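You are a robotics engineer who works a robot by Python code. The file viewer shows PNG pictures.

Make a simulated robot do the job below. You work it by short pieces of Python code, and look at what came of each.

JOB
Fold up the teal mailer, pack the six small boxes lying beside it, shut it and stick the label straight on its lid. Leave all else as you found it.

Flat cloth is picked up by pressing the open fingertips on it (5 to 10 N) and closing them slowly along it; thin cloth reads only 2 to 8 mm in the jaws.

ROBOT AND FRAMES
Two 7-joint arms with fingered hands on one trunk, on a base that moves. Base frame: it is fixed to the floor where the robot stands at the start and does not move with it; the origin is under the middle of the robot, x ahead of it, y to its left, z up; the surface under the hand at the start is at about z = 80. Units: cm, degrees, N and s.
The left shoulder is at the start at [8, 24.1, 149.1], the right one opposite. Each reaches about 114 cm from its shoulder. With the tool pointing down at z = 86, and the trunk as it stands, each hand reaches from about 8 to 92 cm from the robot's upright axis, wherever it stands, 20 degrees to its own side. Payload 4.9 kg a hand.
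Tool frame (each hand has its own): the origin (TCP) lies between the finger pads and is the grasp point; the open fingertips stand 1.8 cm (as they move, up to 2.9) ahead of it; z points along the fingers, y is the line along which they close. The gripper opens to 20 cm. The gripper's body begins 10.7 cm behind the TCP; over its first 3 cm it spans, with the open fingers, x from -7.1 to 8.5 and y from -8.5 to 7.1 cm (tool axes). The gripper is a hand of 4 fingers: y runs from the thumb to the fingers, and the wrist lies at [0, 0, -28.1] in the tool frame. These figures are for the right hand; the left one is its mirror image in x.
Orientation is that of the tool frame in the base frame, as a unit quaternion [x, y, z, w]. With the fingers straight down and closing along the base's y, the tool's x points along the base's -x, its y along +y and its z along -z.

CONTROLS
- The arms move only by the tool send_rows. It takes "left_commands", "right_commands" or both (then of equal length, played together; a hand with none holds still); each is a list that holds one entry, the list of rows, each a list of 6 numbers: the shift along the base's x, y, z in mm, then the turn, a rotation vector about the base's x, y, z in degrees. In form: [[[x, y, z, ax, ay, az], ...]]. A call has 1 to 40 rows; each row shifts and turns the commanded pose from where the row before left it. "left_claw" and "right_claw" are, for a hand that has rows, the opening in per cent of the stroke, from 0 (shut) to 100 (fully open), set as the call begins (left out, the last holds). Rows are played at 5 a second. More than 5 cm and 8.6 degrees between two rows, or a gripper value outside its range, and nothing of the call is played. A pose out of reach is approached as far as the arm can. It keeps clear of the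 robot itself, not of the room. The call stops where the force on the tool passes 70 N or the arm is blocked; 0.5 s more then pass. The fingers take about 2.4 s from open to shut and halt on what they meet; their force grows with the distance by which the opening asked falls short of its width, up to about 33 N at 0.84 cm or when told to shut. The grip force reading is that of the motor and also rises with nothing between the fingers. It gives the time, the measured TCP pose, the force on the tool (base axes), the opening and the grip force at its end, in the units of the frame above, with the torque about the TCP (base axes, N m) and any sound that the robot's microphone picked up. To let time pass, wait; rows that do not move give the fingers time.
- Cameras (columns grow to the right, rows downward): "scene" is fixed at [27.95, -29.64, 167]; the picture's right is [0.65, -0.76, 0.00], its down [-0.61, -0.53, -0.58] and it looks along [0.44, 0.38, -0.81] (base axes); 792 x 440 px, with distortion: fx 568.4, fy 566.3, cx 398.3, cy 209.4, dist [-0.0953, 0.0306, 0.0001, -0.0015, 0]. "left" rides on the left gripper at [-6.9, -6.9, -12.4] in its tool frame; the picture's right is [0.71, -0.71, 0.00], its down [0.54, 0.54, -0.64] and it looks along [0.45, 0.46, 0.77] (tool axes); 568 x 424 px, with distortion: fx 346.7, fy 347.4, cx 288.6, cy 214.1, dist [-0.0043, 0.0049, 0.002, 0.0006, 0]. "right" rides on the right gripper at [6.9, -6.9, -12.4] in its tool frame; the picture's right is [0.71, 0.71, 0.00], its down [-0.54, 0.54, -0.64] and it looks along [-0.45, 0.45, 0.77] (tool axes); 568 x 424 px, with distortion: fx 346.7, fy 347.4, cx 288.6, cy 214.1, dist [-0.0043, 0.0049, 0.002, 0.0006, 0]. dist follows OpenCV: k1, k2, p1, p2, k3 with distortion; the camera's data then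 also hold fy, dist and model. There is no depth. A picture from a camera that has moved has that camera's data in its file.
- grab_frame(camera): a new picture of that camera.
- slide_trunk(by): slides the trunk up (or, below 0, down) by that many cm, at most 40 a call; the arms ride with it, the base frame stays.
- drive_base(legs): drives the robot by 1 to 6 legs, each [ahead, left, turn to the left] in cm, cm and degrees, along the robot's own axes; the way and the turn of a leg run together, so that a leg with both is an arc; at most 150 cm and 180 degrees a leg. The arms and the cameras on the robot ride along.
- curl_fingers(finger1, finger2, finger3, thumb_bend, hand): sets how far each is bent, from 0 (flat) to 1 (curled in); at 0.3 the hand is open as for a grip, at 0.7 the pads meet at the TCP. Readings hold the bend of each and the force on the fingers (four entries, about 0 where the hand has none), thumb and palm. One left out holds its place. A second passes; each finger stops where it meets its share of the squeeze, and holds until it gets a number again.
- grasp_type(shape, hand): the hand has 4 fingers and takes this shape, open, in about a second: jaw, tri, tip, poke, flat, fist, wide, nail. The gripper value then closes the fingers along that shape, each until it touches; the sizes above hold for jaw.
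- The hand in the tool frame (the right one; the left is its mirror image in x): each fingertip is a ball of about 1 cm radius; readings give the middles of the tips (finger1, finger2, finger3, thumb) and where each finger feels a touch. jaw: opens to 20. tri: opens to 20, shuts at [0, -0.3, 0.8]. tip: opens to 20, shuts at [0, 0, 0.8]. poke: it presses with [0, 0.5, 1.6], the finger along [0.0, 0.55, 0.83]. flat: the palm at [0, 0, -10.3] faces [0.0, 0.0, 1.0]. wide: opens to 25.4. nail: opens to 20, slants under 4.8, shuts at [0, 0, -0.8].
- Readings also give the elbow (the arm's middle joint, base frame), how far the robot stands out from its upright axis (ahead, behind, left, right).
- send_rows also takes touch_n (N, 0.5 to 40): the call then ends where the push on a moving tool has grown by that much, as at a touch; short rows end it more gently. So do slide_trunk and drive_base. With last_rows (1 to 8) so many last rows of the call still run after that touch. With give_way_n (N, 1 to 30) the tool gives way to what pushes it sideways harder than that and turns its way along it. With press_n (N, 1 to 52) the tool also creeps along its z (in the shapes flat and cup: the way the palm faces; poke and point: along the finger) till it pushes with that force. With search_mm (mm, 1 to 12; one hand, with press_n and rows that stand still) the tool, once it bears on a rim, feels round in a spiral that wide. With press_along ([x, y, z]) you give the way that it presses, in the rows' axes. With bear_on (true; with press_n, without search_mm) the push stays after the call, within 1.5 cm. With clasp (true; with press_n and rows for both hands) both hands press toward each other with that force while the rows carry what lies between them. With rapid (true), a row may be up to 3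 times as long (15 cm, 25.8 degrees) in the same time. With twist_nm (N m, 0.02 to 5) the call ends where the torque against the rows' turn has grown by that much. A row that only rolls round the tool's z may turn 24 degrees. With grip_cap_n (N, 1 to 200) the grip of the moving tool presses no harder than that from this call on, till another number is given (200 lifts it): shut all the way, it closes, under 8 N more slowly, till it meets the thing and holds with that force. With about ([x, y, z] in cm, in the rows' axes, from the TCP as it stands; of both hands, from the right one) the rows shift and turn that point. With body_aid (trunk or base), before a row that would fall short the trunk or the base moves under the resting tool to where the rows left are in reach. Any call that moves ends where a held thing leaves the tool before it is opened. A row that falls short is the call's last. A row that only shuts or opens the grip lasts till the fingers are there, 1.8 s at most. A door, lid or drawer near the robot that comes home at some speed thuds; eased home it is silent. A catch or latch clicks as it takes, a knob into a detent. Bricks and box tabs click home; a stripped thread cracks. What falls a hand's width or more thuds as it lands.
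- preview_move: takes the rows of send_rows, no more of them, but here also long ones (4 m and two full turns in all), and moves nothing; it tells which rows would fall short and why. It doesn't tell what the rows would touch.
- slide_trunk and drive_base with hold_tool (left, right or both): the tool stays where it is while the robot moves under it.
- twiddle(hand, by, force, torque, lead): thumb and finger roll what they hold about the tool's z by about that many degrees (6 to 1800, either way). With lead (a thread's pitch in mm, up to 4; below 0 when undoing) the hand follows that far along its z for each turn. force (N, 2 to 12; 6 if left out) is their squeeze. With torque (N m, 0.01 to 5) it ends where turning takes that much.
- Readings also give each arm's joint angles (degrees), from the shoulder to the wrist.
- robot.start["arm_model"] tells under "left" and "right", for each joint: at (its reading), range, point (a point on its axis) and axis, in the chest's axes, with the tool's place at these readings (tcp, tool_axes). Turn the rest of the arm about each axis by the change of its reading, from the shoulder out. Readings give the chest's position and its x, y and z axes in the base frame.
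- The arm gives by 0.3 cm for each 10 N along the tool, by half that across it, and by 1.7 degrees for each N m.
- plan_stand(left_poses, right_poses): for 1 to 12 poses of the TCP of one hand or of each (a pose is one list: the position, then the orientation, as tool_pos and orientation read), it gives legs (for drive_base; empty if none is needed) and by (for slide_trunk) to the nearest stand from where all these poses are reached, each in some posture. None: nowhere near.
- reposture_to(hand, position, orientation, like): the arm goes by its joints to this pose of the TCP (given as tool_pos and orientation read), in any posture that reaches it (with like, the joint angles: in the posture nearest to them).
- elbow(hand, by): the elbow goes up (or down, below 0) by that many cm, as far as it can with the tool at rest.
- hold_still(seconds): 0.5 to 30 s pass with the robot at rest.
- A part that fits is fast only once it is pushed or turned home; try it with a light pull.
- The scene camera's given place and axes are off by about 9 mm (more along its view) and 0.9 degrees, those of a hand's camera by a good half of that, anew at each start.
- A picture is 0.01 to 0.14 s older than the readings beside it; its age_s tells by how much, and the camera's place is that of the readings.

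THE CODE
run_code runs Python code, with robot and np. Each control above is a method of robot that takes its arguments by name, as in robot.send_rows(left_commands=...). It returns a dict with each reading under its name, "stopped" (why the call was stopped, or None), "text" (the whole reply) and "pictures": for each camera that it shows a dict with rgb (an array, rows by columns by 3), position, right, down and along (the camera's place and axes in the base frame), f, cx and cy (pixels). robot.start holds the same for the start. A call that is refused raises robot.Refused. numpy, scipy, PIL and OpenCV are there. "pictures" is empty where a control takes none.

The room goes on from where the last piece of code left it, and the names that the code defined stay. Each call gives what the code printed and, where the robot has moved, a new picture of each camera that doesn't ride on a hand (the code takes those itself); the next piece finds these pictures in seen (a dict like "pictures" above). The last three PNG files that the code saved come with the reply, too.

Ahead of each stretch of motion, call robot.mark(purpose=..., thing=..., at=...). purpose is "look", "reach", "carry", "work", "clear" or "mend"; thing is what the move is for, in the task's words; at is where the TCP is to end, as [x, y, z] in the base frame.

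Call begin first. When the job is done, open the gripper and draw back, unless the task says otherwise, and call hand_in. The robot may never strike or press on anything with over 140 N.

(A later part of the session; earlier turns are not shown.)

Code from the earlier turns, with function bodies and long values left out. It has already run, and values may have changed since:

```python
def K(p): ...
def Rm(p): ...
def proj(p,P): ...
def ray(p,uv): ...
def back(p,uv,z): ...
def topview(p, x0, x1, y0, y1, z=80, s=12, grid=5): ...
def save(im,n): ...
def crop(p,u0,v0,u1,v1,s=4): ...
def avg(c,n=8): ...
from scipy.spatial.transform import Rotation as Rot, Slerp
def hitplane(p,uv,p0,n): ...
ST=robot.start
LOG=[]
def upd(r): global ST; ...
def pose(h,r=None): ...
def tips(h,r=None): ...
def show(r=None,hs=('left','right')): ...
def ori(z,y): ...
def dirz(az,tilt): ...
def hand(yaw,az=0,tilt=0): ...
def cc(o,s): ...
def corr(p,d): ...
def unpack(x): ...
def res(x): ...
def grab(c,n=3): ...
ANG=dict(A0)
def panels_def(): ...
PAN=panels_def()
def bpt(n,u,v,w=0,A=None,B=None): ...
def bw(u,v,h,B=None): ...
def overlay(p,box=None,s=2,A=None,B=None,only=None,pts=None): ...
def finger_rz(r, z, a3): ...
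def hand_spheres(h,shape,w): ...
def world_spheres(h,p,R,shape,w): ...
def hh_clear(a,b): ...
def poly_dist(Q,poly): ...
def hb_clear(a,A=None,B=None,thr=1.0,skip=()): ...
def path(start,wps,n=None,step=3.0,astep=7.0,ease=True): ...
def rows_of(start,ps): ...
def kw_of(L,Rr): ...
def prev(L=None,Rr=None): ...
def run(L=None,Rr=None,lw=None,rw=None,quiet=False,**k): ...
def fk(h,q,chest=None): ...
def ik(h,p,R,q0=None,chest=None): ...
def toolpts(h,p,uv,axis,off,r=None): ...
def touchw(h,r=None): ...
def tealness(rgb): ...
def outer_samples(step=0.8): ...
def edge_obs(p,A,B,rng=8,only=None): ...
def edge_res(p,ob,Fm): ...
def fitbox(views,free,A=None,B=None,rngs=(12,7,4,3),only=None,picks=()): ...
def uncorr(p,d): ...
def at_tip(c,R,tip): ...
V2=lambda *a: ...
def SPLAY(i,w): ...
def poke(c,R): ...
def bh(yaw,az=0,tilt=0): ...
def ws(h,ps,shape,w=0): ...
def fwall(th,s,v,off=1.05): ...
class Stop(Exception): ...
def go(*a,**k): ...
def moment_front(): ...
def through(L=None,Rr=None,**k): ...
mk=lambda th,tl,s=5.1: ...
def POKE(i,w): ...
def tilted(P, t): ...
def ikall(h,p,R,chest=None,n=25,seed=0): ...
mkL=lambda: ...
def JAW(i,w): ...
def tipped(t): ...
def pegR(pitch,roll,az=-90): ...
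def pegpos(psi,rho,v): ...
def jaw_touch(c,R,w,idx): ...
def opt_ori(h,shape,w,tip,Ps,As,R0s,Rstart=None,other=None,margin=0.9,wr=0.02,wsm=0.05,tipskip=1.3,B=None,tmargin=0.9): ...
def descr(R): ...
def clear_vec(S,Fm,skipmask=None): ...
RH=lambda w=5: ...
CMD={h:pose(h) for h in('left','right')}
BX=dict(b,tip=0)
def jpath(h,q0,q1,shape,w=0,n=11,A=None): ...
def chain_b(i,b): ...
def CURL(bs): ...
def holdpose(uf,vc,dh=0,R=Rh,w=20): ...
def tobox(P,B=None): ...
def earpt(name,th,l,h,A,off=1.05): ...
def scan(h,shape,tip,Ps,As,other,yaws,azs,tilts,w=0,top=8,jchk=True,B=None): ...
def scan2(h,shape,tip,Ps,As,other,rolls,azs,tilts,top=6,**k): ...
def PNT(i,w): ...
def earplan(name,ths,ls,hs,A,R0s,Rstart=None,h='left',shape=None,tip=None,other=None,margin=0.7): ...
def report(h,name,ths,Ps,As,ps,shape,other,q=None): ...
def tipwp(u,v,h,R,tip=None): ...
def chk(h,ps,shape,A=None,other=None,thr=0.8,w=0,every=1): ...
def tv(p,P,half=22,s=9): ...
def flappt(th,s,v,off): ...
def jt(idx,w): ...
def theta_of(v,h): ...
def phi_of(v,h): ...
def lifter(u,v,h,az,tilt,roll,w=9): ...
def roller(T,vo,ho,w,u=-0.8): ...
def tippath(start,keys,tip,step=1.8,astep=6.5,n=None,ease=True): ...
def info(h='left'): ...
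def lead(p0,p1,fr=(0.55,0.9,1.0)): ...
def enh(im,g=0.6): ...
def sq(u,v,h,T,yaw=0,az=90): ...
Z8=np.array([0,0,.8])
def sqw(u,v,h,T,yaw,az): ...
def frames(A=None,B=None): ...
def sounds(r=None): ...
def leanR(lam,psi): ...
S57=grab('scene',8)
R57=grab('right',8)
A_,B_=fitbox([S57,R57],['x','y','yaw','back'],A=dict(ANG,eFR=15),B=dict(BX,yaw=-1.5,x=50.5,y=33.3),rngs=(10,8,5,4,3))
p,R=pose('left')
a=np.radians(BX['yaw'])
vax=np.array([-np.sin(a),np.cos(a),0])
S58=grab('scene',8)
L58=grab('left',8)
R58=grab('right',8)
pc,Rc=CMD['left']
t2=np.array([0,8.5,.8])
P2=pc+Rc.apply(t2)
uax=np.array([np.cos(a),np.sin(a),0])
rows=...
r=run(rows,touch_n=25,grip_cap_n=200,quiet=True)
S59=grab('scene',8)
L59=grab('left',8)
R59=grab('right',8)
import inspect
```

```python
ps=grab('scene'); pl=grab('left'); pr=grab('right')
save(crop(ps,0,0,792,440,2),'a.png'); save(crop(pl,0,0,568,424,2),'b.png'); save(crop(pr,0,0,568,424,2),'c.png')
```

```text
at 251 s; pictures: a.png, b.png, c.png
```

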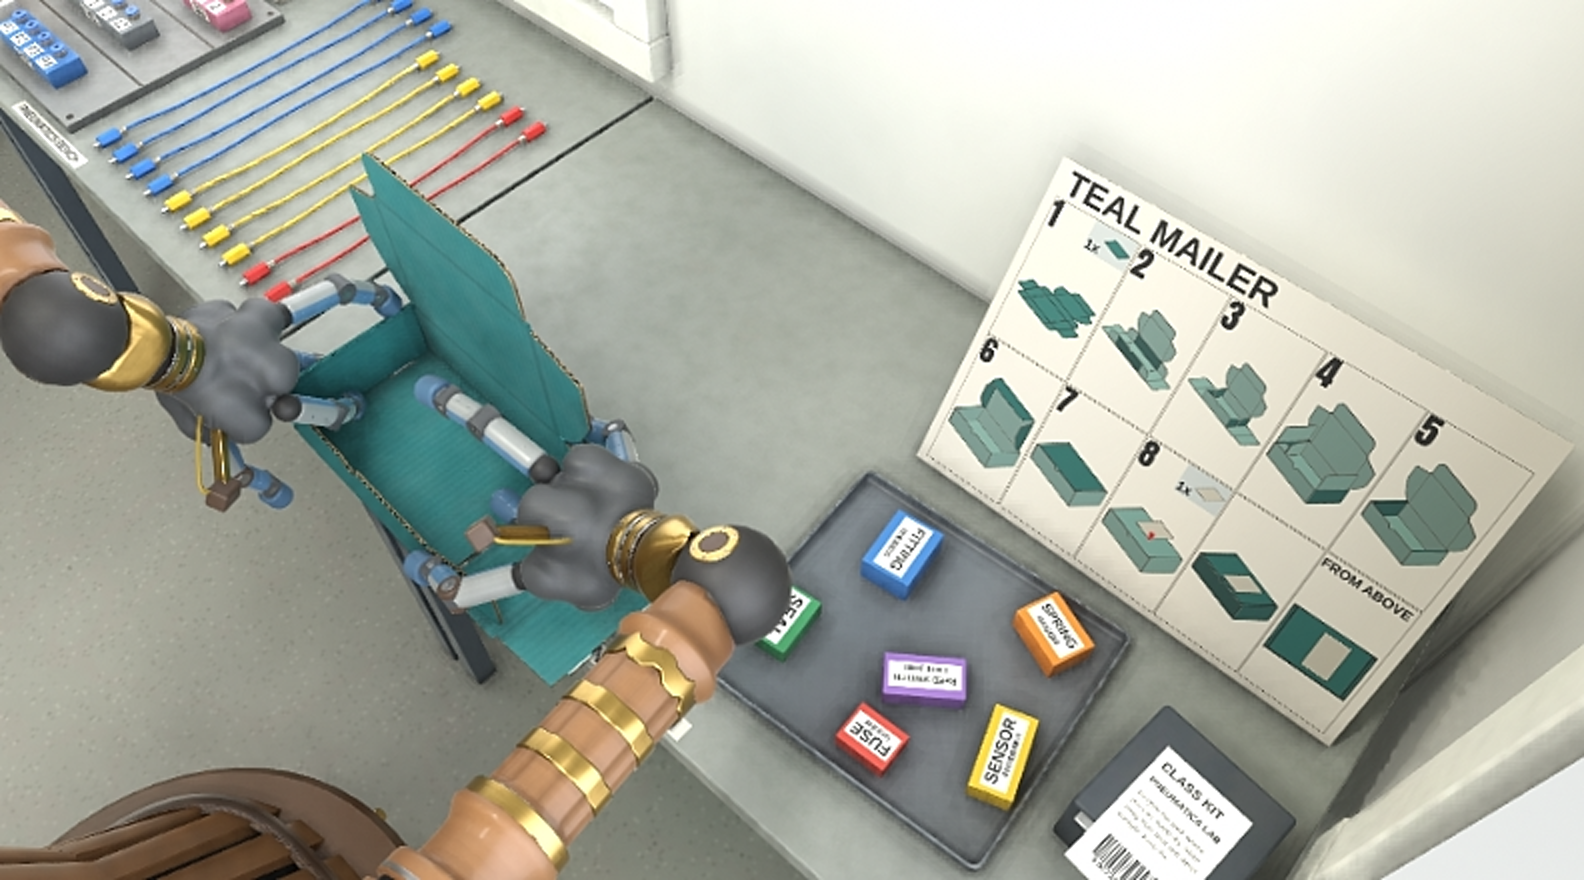

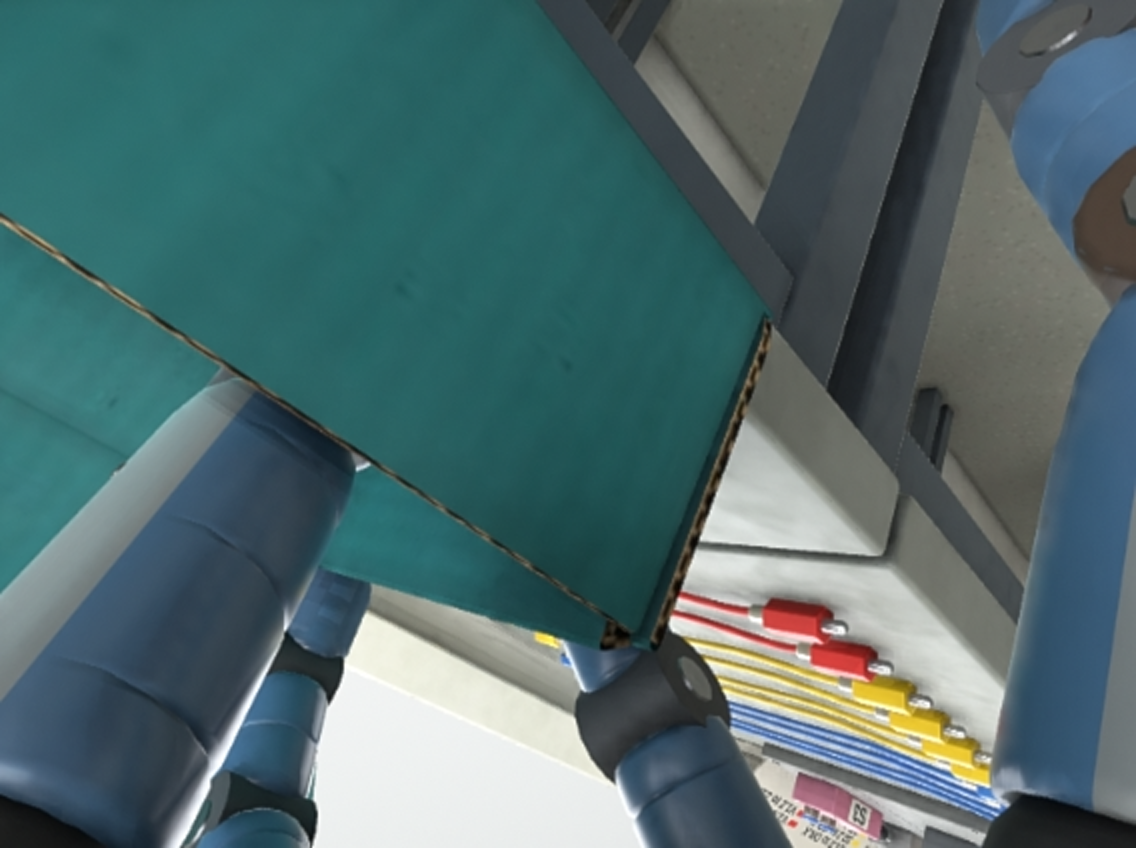

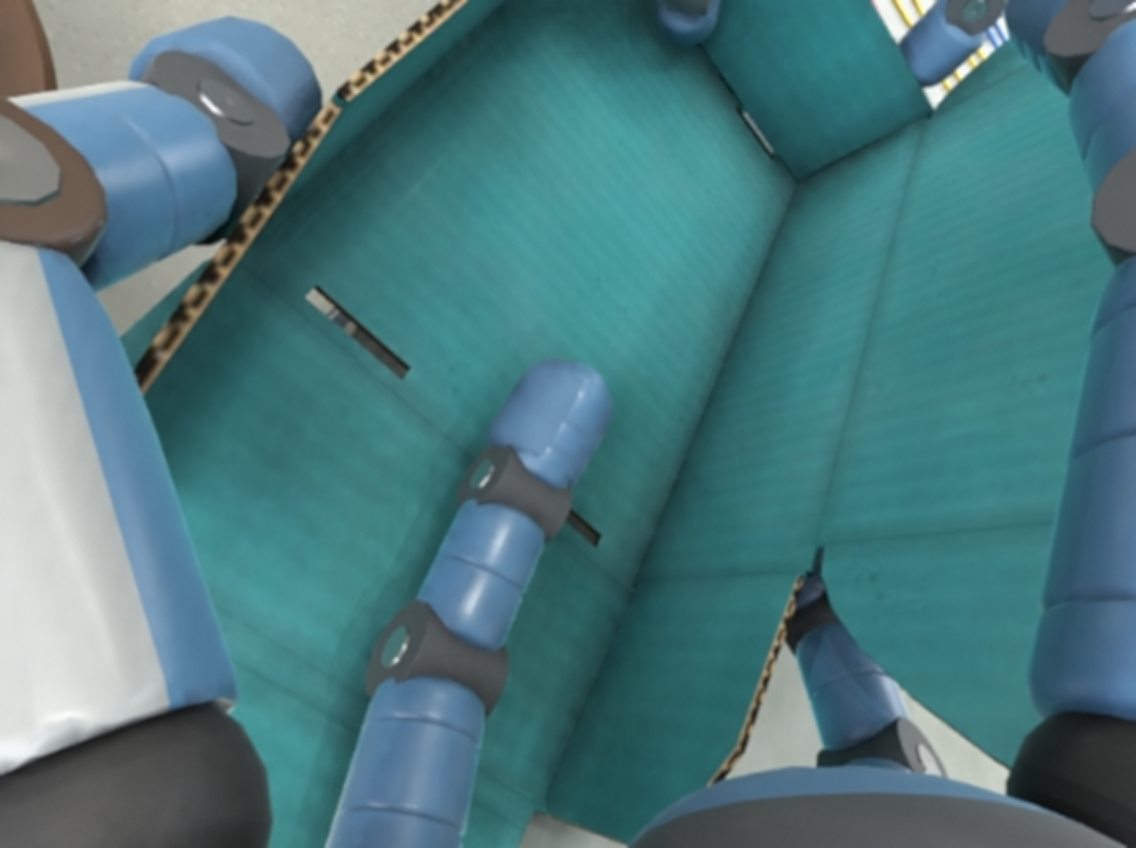

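```python
pl=grab('left',5); pr=grab('right',5); ps=grab('scene',5)
A1,B1=fitbox([ps,pl,pr],['x','y','yaw','front','back','lid'],only=['base','front','back','lid','sL','sR','eBR'])
save(overlay(pl,None,2,A1,B1),'b.png')
save(np.vstack([enh(crop(pr,310,0,500,110,6),0.8),overlay(pr,(310,0,500,110),6,A1,B1)]),'c.png')
save(enh(crop(pl,260,270,380,360,10),0.7),'a.png')
print(ST['text'])
```

```text
{'x': (51.19, 0.13), 'y': (33.89, 0.14), 'yaw': (-3.43, 0.48), 'front': (105.02, 57.78), 'back': (90.92, 0.51), 'lid': (1.0, 100.0)} [3, 6, 8] med 0.31
clock: 250.5
left_tool_pos: [48.14, 44.55, 82.43]
left_orientation: [0.656, 0.7, 0.208, 0.191]
left_wrist_force: [-8.4, 3.5, 23.5]
left_wrist_torque: [-0.09, -2.64, 0.22]
left_grip_width: 9.62
left_grasp_force: 14.8
left_shape: fingers
left_bend: [0.68, 0.35, 0.65, 0.33]
left_finger forces: [1.6, 24.5, 2.9, 0.1, 0.0, 0.0]
left_fingertips: [[-1.32, 0.38, 0.9], [0.06, 9.7, 0.46], [1.08, 2.37, 1.11], [-0.06, -10.7, 0.91]]
left_touch: [[-0.52, 0.27, 0.99], [-0.47, 9.99, 1.37], [0.32, 2.21, 1.03], -]
left_joint angles: [52.3, 55.0, -136.6, 115.7, 2.2, -77.0, 100.1]
left_elbow: [28.79, 82.0, 121.16]
right_tool_pos: [51.21, 22.45, 85.24]
right_orientation: [0.578, 0.623, 0.357, -0.389]
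right_wrist_force: [-1.3, -1.1, 2.5]
right_wrist_torque: [-0.01, 0.17, 0.03]
right_grip_width: 12.49
right_grasp_force: 6.6
right_shape: fingers
right_bend: [0.3, 0.43, 0.7, 0.42]
right_finger forces: [0.0, 5.8, 0.1, 0.1, 6.8, 0.0]
right_fingertips: [[10.99, -0.04, 0.79], [-0.22, 7.61, 0.9], [-1.03, 0.03, 0.76], [0.05, -8.84, 0.75]]
right_touch: [-, [-0.19, 6.99, 0.92], -, [0.03, -8.08, 0.46]]
right_joint angles: [76.0, 20.0, -86.4, 80.2, 84.4, -84.1, -5.7]
right_elbow: [12.86, -6.35, 107.45]
left joints allow a turn about the tool's z of: [300.0, -120.0]
trunk travel left (down, up): [-50.9, 33.1]
robot x, y, heading: [-2.96, 31.89, 0.0]
stands out: [65.2, 30.0, 57.8, 45.7]
chest position: [-2.82, 31.94, 149.23]
chest axes: [[1.0, -0.0013, -0.0004], [0.0013, 1.0, 0.0], [0.0004, 0.0, 1.0]]
at 251 s; pictures: b.png, c.png, a.png
```

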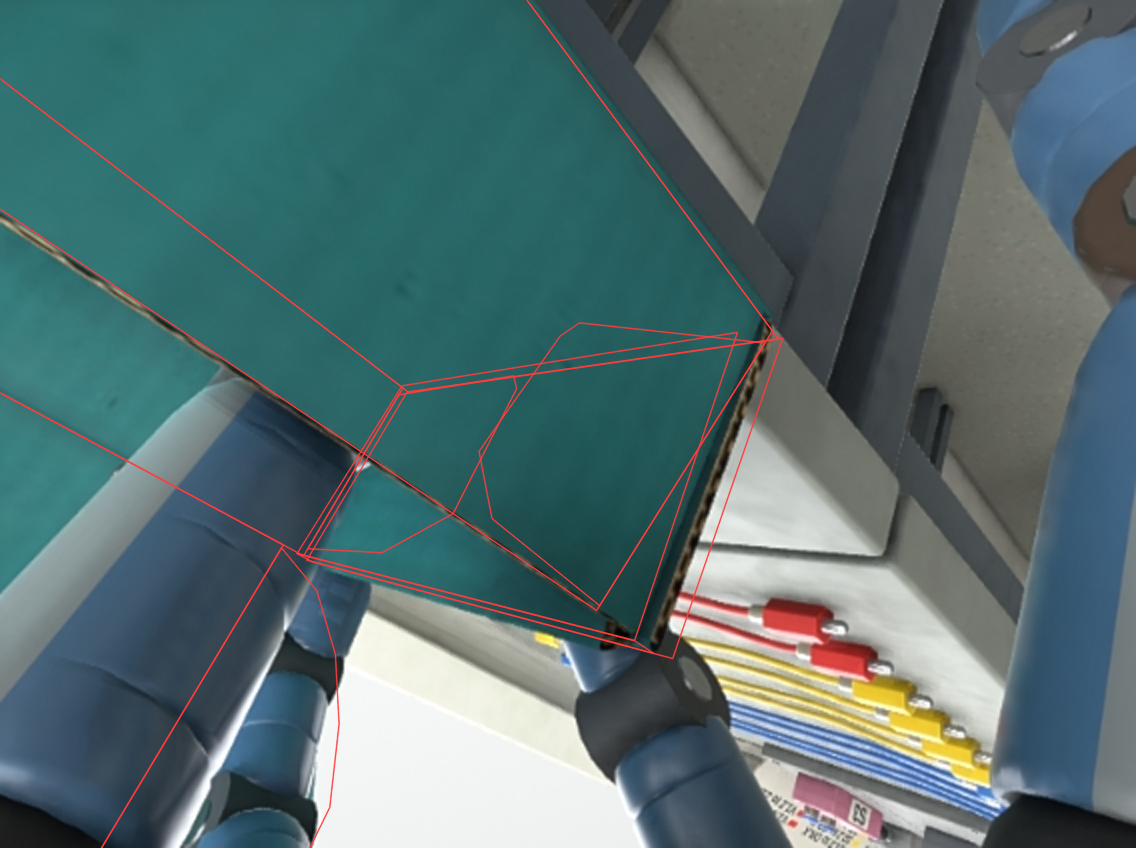

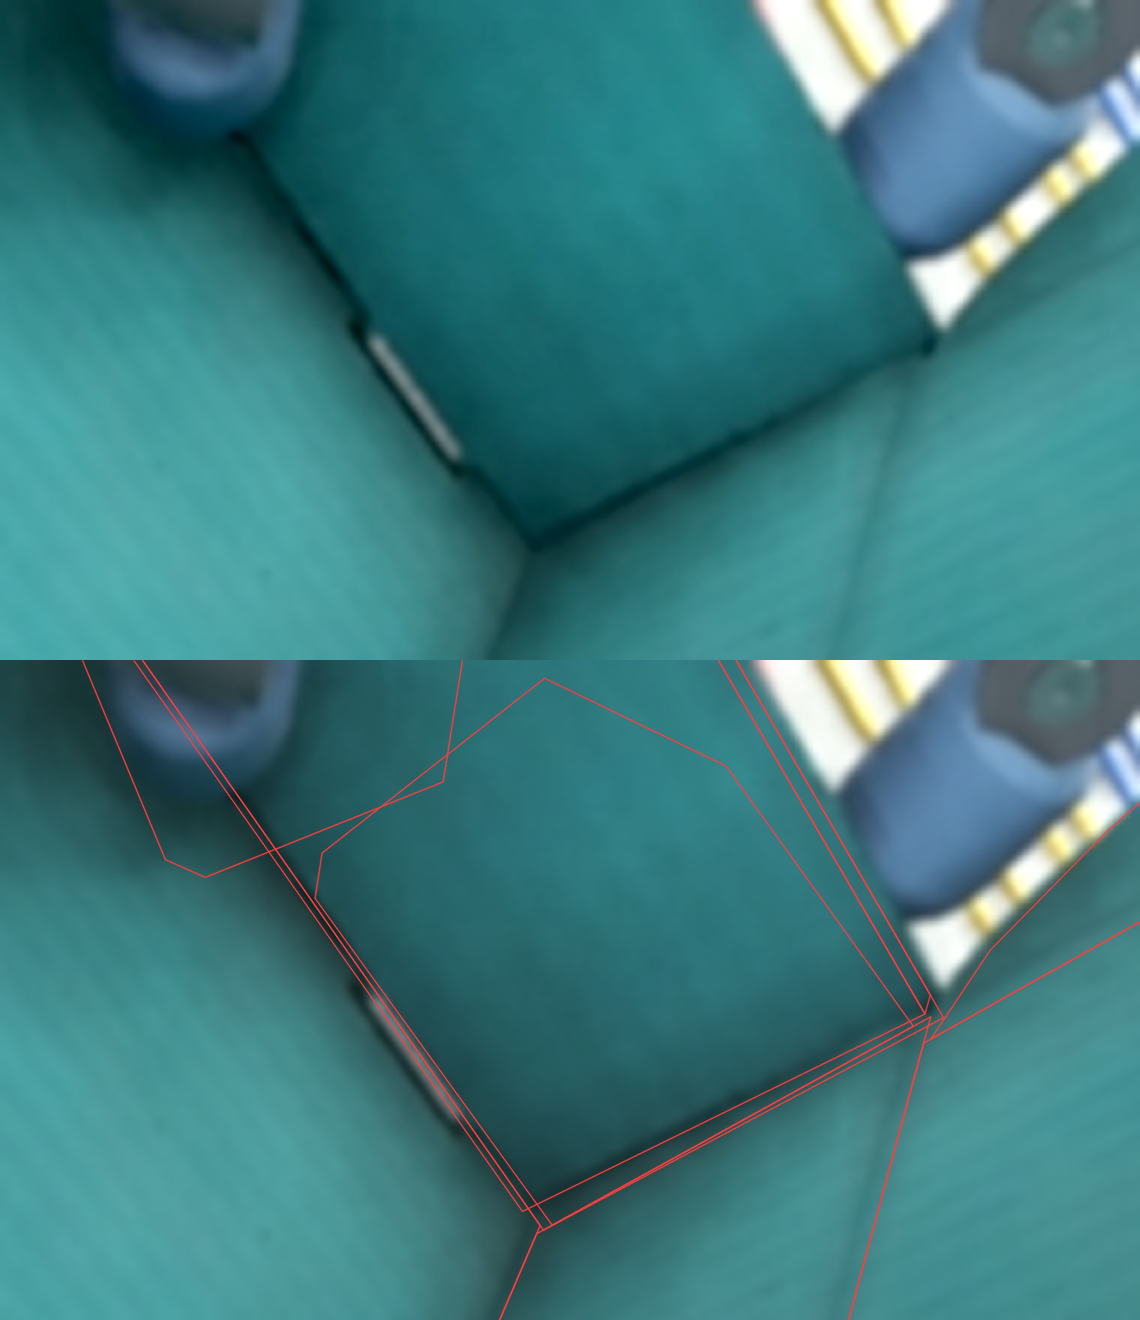

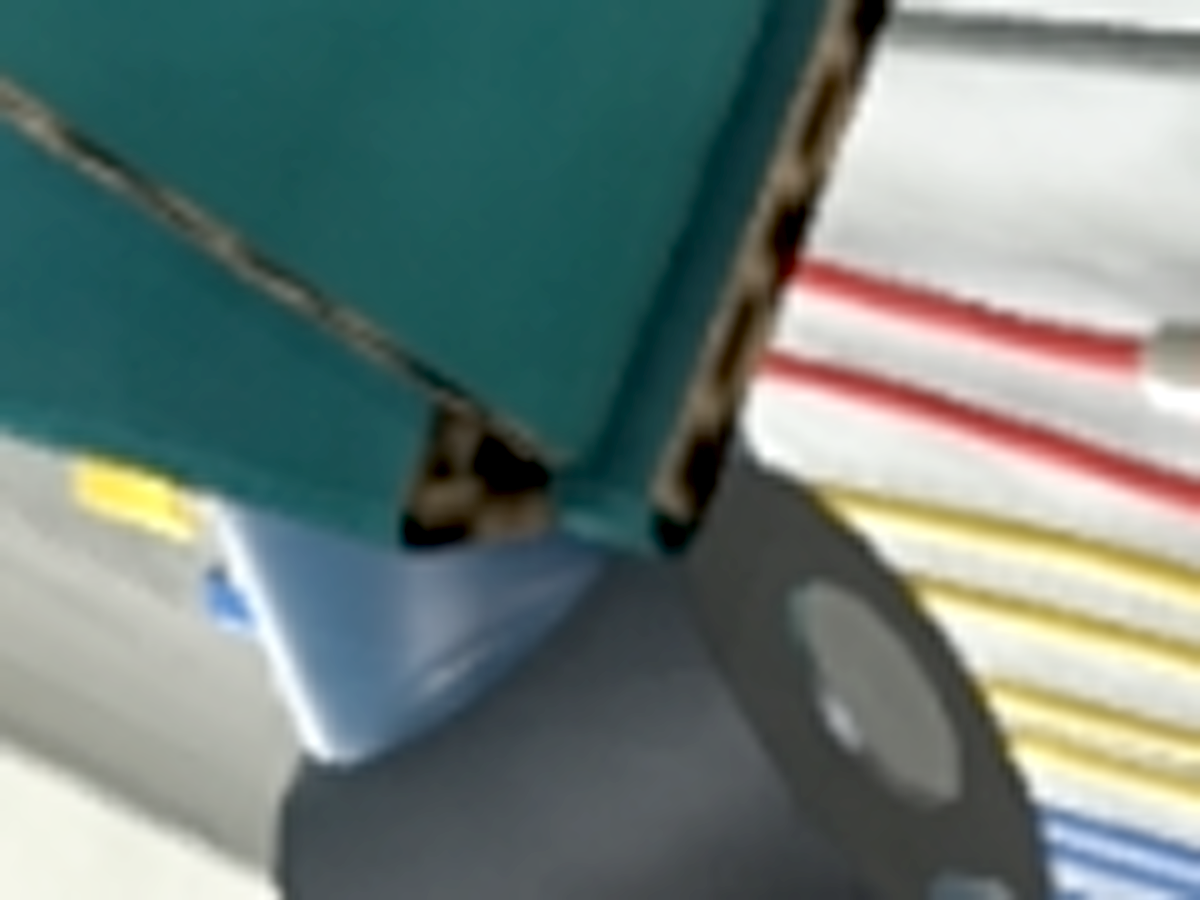

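```python
save(enh(crop(pr,130,120,330,310,6),0.8),'a.png')
save(enh(crop(ps,130,60,340,350,5),0.8),'b.png')
for Bq in (BX,B1):
    print(tobox(tips('left'),Bq).round(2).tolist())
    p,R=pose('left')
    print([tobox(p+R.apply(t),Bq).round(2).tolist() for t in ST['left_touch'][:3]])
```

```text
[[-2.12, 9.51, 1.82], [5.3, 11.64, 7.25], [-0.59, 12.08, 2.74], [-11.51, 9.83, -4.18]]
[[-2.25, 10.3, 1.69], [6.08, 11.19, 6.64], [-0.69, 11.3, 2.71]]
[[-2.71, 9.26, 1.82], [4.65, 11.55, 7.25], [-1.24, 11.86, 2.74], [-12.11, 9.37, -4.18]]
[[-2.85, 10.05, 1.69], [5.45, 11.12, 6.64], [-1.32, 11.08, 2.71]]
at 251 s; pictures: a.png, b.png
```

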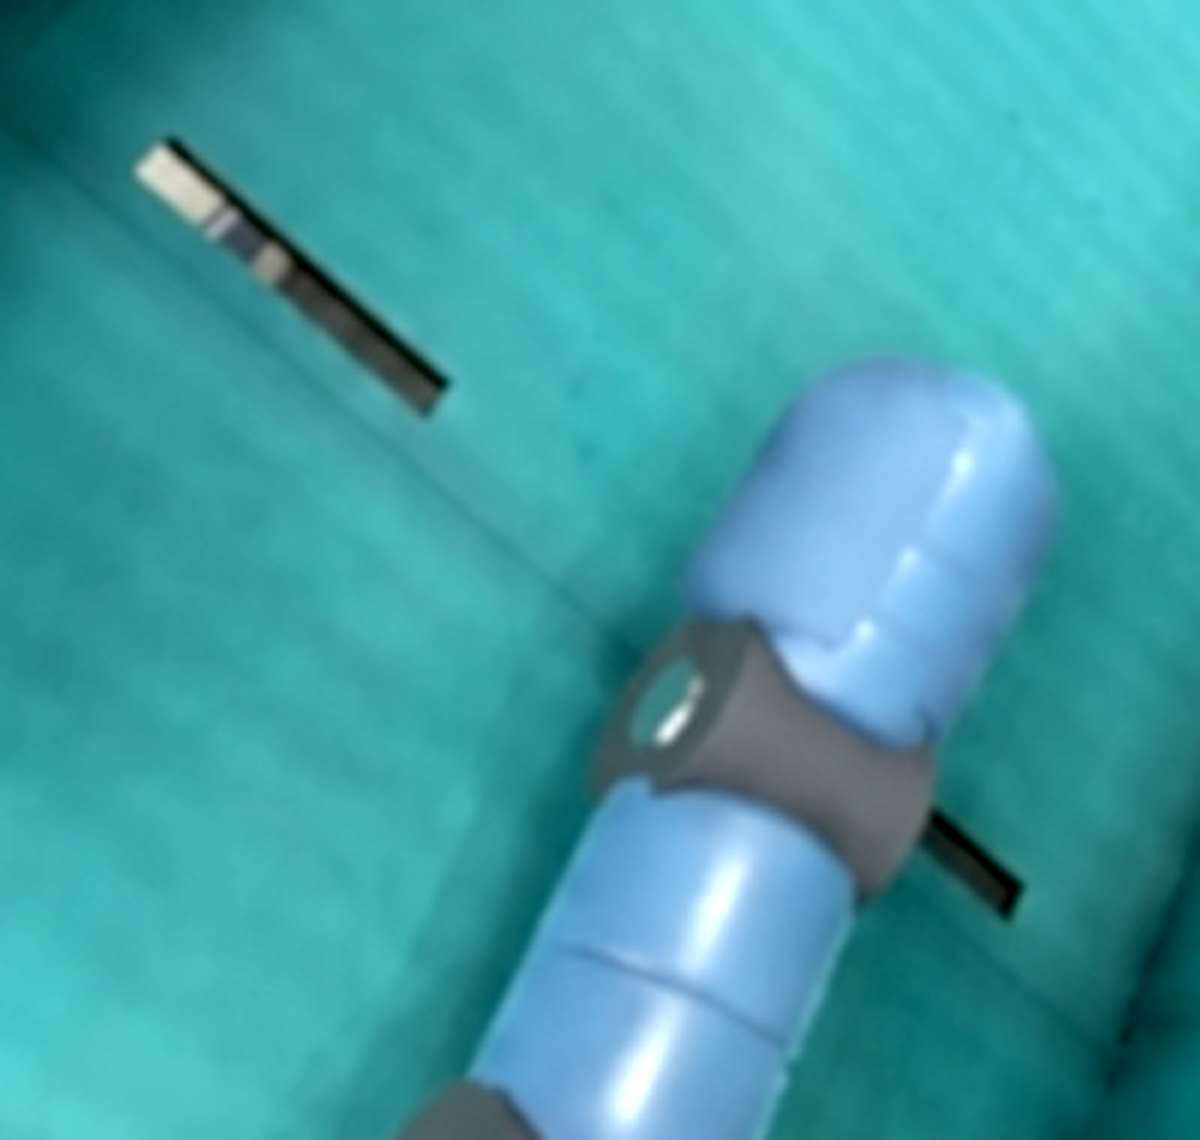

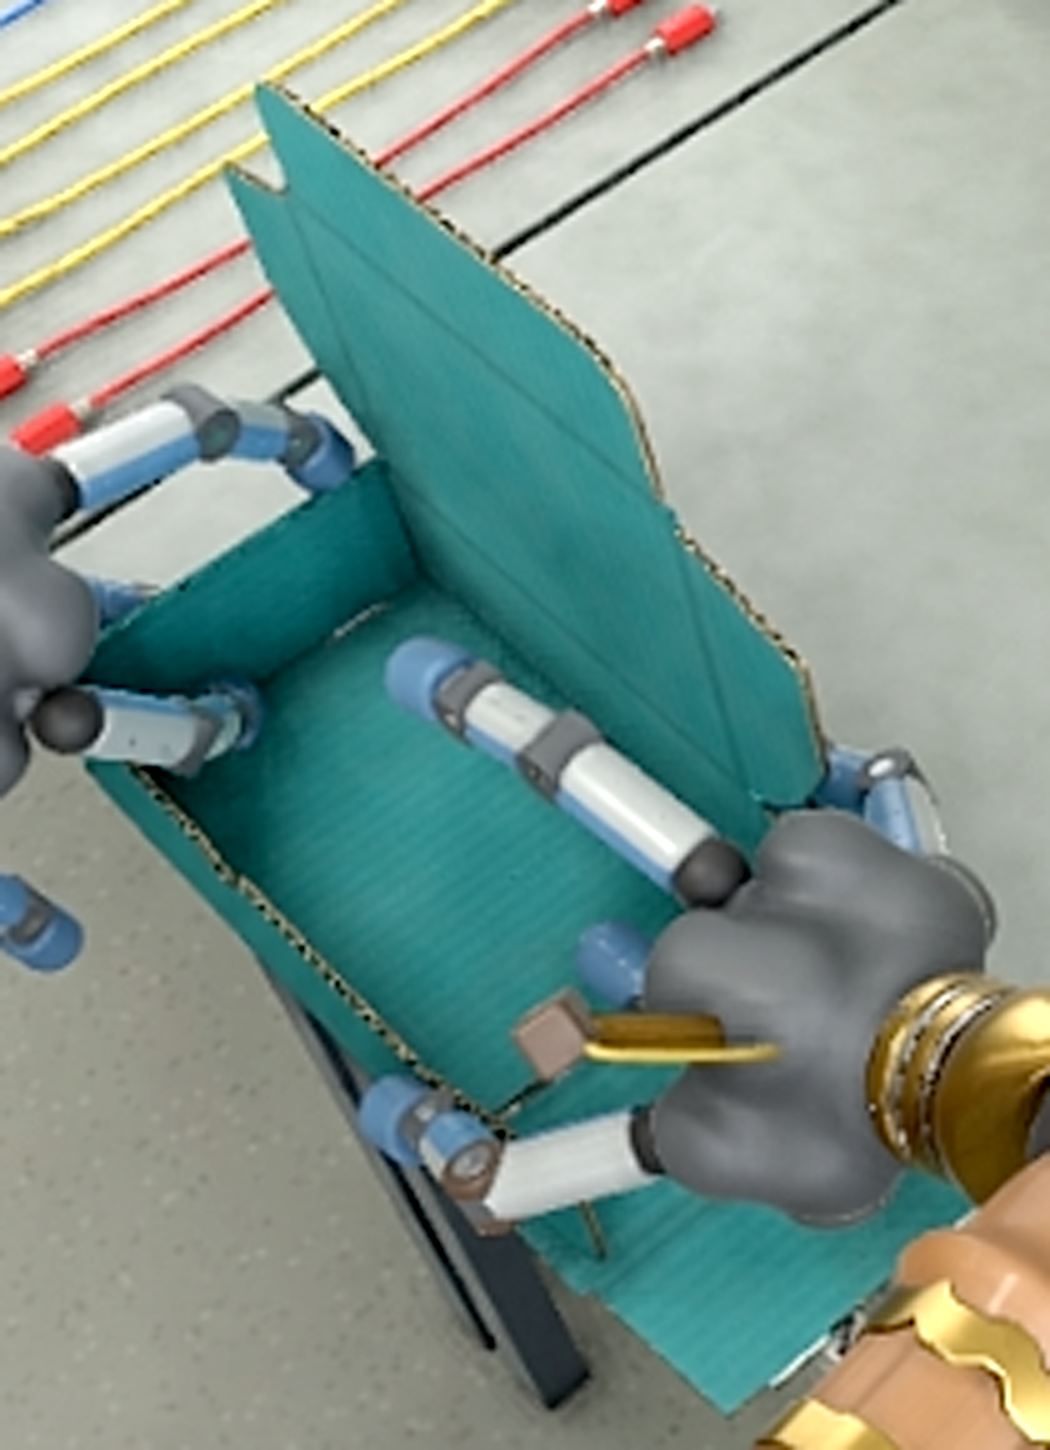

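```python
keys=set()
for r in LOG: keys|=set(r.keys())
print(sorted(keys-set(ST.keys())))
BX.update(B1); BL=dict(B1); BL['y']-=0.56*np.cos(np.radians(B1['yaw'])); BL['x']+=0.56*np.sin(np.radians(B1['yaw']))
print(tobox(tips('left'),BL).round(2).tolist())
T2=np.array([0,7.9,0.85])
Rn=bh(-2.7,-2.7,26)
Pa=at_tip(bw(5.0,10.98,8.5,BL),Rn,T2); Pb=at_tip(bw(5.1,10.96,8.1,BL),Rn,T2); Pc=at_tip(bw(3.8,10.96,4.8,BL),Rn,T2)
for P in (Pa,Pc):
    print([tobox(P[0]+P[1].apply(t),BL).round(2).tolist() for t in ([-1.32,.38,.9],T2,[1.08,2.37,1.11],[1.08,0,1.11],[0,-11,.8])])
sh=CURL([.68,.425,.62,.3])
print(hb_clear(ws('left',Pa,sh),B=BL,thr=.6))
print(hb_clear(ws('left',pose('left'),CURL([.68,.35,.65,.3])),B=BL,thr=.6))
Pc2=at_tip(Pc[0]+[-.2,0,.7],bh(-2.7,-2.7,30),[0,0,0]); print(hb_clear(ws('left',Pc2,CURL([.68,.33,.65,.3])),B=BL,thr=.6))
L1=tippath(CMD['left'],[(CMD['left'][0]+[0.3,0,2.4],CMD['left'][1]),Pa],np.array([0,1,.9]),step=1.2,astep=4)
prev(L1+lead(Pa,Pc,(.3,.6,1)))
```

```text
['left_mean force', "right joints allow a turn about the tool's z of", 'right_mean force', 'right_still pressing with', 'stopped in row 10 (left hand)', 'stopped in row 3 (left hand)', 'stopped in row 3 (right hand)', 'stopped in row 4 (right hand)', 'stopped in row 5 (right hand)', 'stopped in row 6 (right hand)']
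[[-2.71, 9.82, 1.82], [4.65, 12.11, 7.25], [-1.24, 12.42, 2.74], [-12.11, 9.93, -4.18]]
[[-1.79, 9.98, 5.16], [5.0, 10.98, 8.5], [0.2, 12.29, 5.84], [-1.93, 12.39, 4.8], [-11.99, 11.78, 0.26]]
[[-2.99, 9.96, 1.46], [3.8, 10.96, 4.8], [-1.0, 12.27, 2.14], [-3.13, 12.37, 1.1], [-13.19, 11.76, -3.44]]
{'eFL:f1.2': 0.3, 'sL:f1.2': 0.55, 'r2L:f1.2': 0.0}
{'base:f1.2': 0.47, 'front:f1.0': -0.02, 'eFL:f1.2': 0.53, 'eBL:f2.2': 0.01, 'sL:f2.2': -0.48, 'r1L:f2.2': -0.48, 'r2L:f1.2': 0.23, 'r2L:f2.2': 0.04}
{'front:f1.0': -0.35, 'front:f1.1': -0.25, 'eFL:f1.2': 0.34, 'eBL:f2.2': -0.08, 'sL:f1.2': 0.59, 'sL:f2.2': -0.3, 'r1L:f2.2': -0.59, 'r2L:f1.2': 0.04, 'r2L:f2.2': -0.59}
every row is in reach
left fingertips at the last pose, as now bent (base frame): [[48.4, 43.5, 81.4], [56.9, 43.9, 85.9], [50.6, 45.7, 82.1], [38.7, 46.0, 76.7]]
at 251 s; pictures: scene
```

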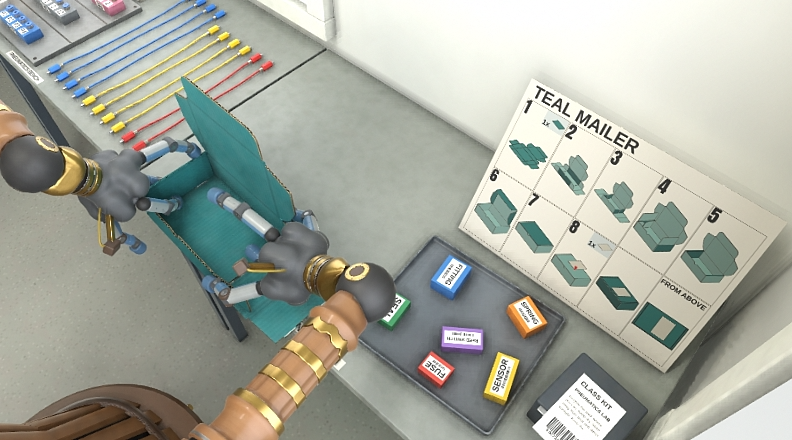

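```python
Rn=bh(-2.7,-2.7,25)
Pa=at_tip(bw(5.45,10.98,8.55,BL),Rn,T2); Pb=at_tip(bw(5.2,10.96,7.3,BL),Rn,T2); Pc=at_tip(bw(4.2,10.96,4.8,BL),Rn,T2)
print(hb_clear(ws('left',Pa,CURL([.68,.425,.6,.3])),B=BL,thr=.8))
robot.mark(purpose='work',thing='left inner wall of the mailer (tabs)',at=list(Pc[0]))
upd(robot.curl_fingers(finger3=0.6,hand='left')); info()
L1=tippath(CMD['left'],[(CMD['left'][0]+[0.45,0,2.7],CMD['left'][1]),Pa],np.array([0,1,.9]),step=1.2,astep=4)
through(L1+lead(Pa,Pb,(.5,1.,1.)))
print(tobox(tips('left'),BL).round(2).tolist(), ST['left_bend'], ST['left_touch'])
pl=grab('left',3); pr=grab('right',3)
save(enh(crop(pr,310,0,500,110,6),0.8),'c.png'); save(enh(crop(pl,0,0,568,424,2),0.8),'b.png')
```

```text
Traceback (most recent call last):
  File "code58", line 5, in <lambda>
    def CURL(bs): return lambda i,w: (POKE(i,0) if bs[i] is None else chain_b(i,bs[i]))
                                                                      ~~~~~~~^^^^^^^^^
  File "code58", line 3, in chain_b
    if b>=0.3: return JAW(i,2*(11-25*(b-0.3)-1))
                      ~~~^^^^^^^^^^^^^^^^^^^^^^^
  File "code39", line 10, in JAW
    r=w/2+1; a=np.interp(r,[1,4,7,11],[52,46,28,2]) if i!=3 else np.interp(r,[1,4,7,11],[38,30,14,2]); return finger_rz(r,0.8,a)
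                                                                                                              ~~~~~~~~~^^^^^^^^^
  File "code9", line 59, in finger_rz
    d=np.array([r+L3*np.sin(np.radians(a3)),z-L3*np.cos(np.radians(a3))]); k=np.array([KR,KZ]); e=d-k; D=min(np.linalg.norm(e),L1+L2_-1e-6)
                                                                                                                               ~~^~~~
TypeError: can only concatenate list (not "float") to list
at 251 s; pictures: none, as the robot has not moved
```

```python
import linecache,re
L1=7.0
import types
used=set()
def names_of(c):
    s=set(c.co_names)
    for k in c.co_consts:
        if isinstance(k,types.CodeType): s|=names_of(k)
    return s
for k,f in list(globals().items()):
    if isinstance(f,types.FunctionType) and f.__code__.co_filename.startswith('code'): used|=names_of(f.__code__)
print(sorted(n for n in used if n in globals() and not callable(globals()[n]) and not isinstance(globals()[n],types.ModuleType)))
print(hb_clear(ws('left',Pa,CURL([.68,.425,.6,.3])),B=BL,thr=.8))
robot.mark(purpose='work',thing='left inner wall of the mailer (tabs)',at=[float(x) for x in Pc[0]])
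upd(robot.curl_fingers(finger3=0.6,hand='left')); info()
ql=tippath(CMD['left'],[(CMD['left'][0]+[0.45,0,2.7],CMD['left'][1]),Pa],np.array([0,1,.9]),step=1.2,astep=4)
through(ql+lead(Pa,Pb,(.5,1.,1.)))
print(tobox(tips('left'),BL).round(2).tolist(), ST['left_bend'], ST['left_touch'])
pl=grab('left',3); pr=grab('right',3)
save(enh(crop(pr,310,0,500,110,6),0.8),'c.png'); save(enh(crop(pl,0,0,568,424,2),0.8),'b.png')
```

```text
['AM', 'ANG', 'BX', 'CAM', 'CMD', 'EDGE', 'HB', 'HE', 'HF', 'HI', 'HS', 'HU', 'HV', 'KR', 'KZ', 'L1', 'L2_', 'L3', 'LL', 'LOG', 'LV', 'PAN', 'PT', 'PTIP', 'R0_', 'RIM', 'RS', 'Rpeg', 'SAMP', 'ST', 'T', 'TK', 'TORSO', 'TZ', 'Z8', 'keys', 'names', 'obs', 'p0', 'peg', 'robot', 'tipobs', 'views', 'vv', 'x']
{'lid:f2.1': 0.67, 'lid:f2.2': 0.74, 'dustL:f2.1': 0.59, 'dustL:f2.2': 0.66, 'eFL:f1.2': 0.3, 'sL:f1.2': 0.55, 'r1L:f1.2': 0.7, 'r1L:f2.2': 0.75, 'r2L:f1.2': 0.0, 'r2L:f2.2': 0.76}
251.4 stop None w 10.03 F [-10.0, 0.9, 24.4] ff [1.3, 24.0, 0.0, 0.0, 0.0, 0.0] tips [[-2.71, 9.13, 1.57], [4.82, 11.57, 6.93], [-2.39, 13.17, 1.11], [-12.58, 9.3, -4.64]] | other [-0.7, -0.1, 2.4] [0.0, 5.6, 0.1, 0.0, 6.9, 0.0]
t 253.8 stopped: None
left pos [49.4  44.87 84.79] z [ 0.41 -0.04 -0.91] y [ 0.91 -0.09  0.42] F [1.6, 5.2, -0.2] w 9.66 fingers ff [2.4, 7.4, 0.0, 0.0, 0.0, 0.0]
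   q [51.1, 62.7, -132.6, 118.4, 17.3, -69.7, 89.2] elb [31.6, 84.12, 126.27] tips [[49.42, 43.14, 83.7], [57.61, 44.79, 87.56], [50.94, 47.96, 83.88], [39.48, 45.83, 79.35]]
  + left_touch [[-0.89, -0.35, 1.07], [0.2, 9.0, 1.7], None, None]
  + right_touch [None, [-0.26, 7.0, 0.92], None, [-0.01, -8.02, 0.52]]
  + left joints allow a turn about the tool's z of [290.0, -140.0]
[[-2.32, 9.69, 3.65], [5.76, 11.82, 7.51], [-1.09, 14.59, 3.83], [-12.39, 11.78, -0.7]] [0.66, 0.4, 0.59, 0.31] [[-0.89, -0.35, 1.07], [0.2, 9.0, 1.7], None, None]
at 254 s; pictures: scene, c.png, b.png
```

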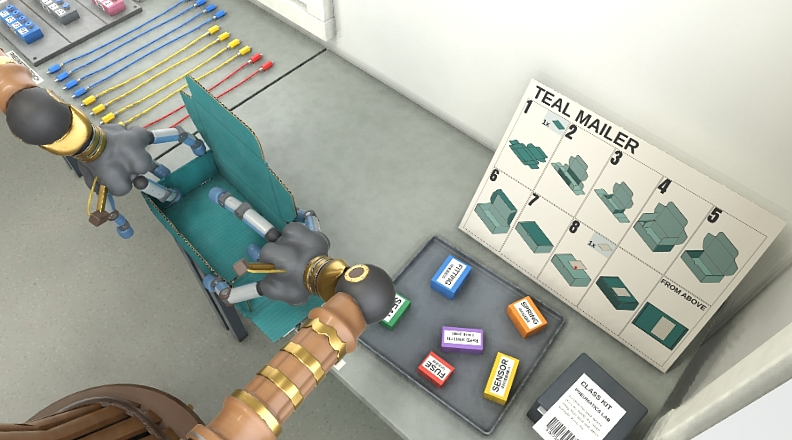

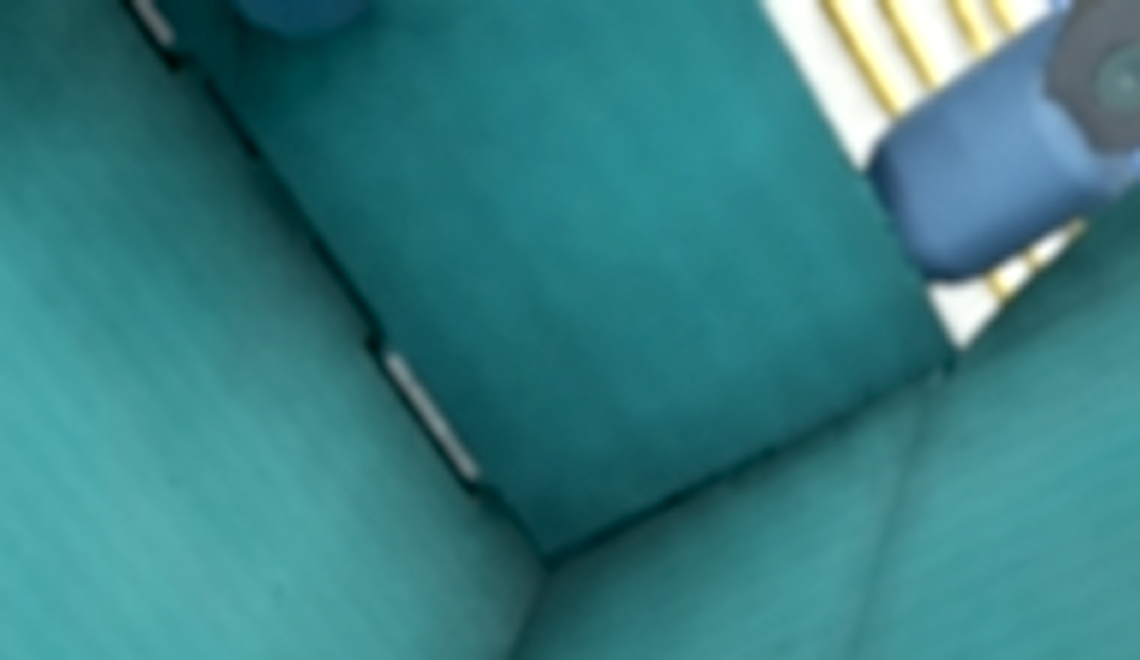

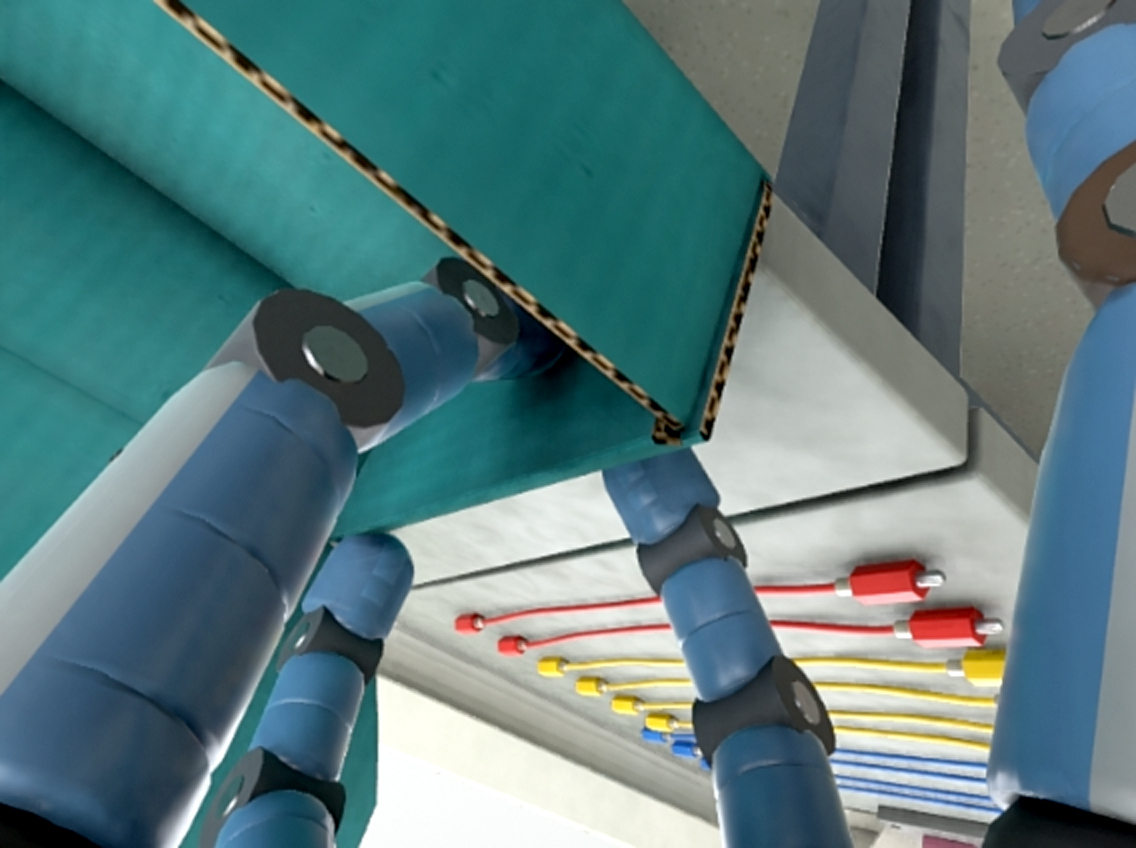

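```python
ps=grab('scene',4); pl=grab('left',4); pr=grab('right',4)
print(ST['left_fingertips'],ST['left_bend'],ST['left_wrist_torque'],ST['right_wrist_force'],ST['right_finger forces'])
pk=[(pl,'sL',(-7.5,11.5,0),np.array([767.5,184])/2-.25),(pl,'sL',(-7.5,18.1,0),np.array([705,438])/2-.25)]
A2,B2=fitbox([ps,pl,pr],['x','y','yaw','roll','front','back','lid','sL'],A=dict(ANG,back=91),B=dict(BX,roll=0.3),only=['base','front','back','lid','sL','sR','eBR','tuck','dustL','r2R','r1R'],picks=pk)
save(overlay(pl,None,2,A2,B2),'b.png'); save(overlay(ps,(120,50,360,350),4,A2,B2),'a.png'); save(overlay(pr,None,2,A2,B2),'c.png')
print(tobox(tips('left'),B2).round(2).tolist())
p_,R_=pose('left'); print([tobox(p_+R_.apply(t),B2).round(2).tolist() for t in ST['left_touch'][:2]])
```

```text
[[-1.72, -0.29, 1.07], [0.7, 8.59, 0.88], [3.22, 0.75, 1.34], [0.01, -11.32, 0.81]] [0.66, 0.4, 0.59, 0.31] [-0.2, -0.11, 0.65] [-1.1, -3.4, 1.1] [0.0, 6.4, 0.0, 0.0, 6.7, 0.0]
{'x': (51.62, 0.04), 'y': (33.12, 0.04), 'yaw': (-4.44, 0.12), 'roll': (-0.26, 0.13), 'front': (92.03, 0.35), 'back': (91.03, 0.43), 'lid': (0.57, 0.55), 'sL': (88.78, 0.61)} [59, 15, 9] med 0.34
[[-2.98, 9.82, 3.65], [5.06, 12.1, 7.51], [-1.83, 14.74, 3.83], [-13.09, 11.73, -0.7]]
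[[-3.02, 10.65, 3.62], [5.77, 11.58, 6.93]]
at 254 s; pictures: b.png, a.png, c.png
```

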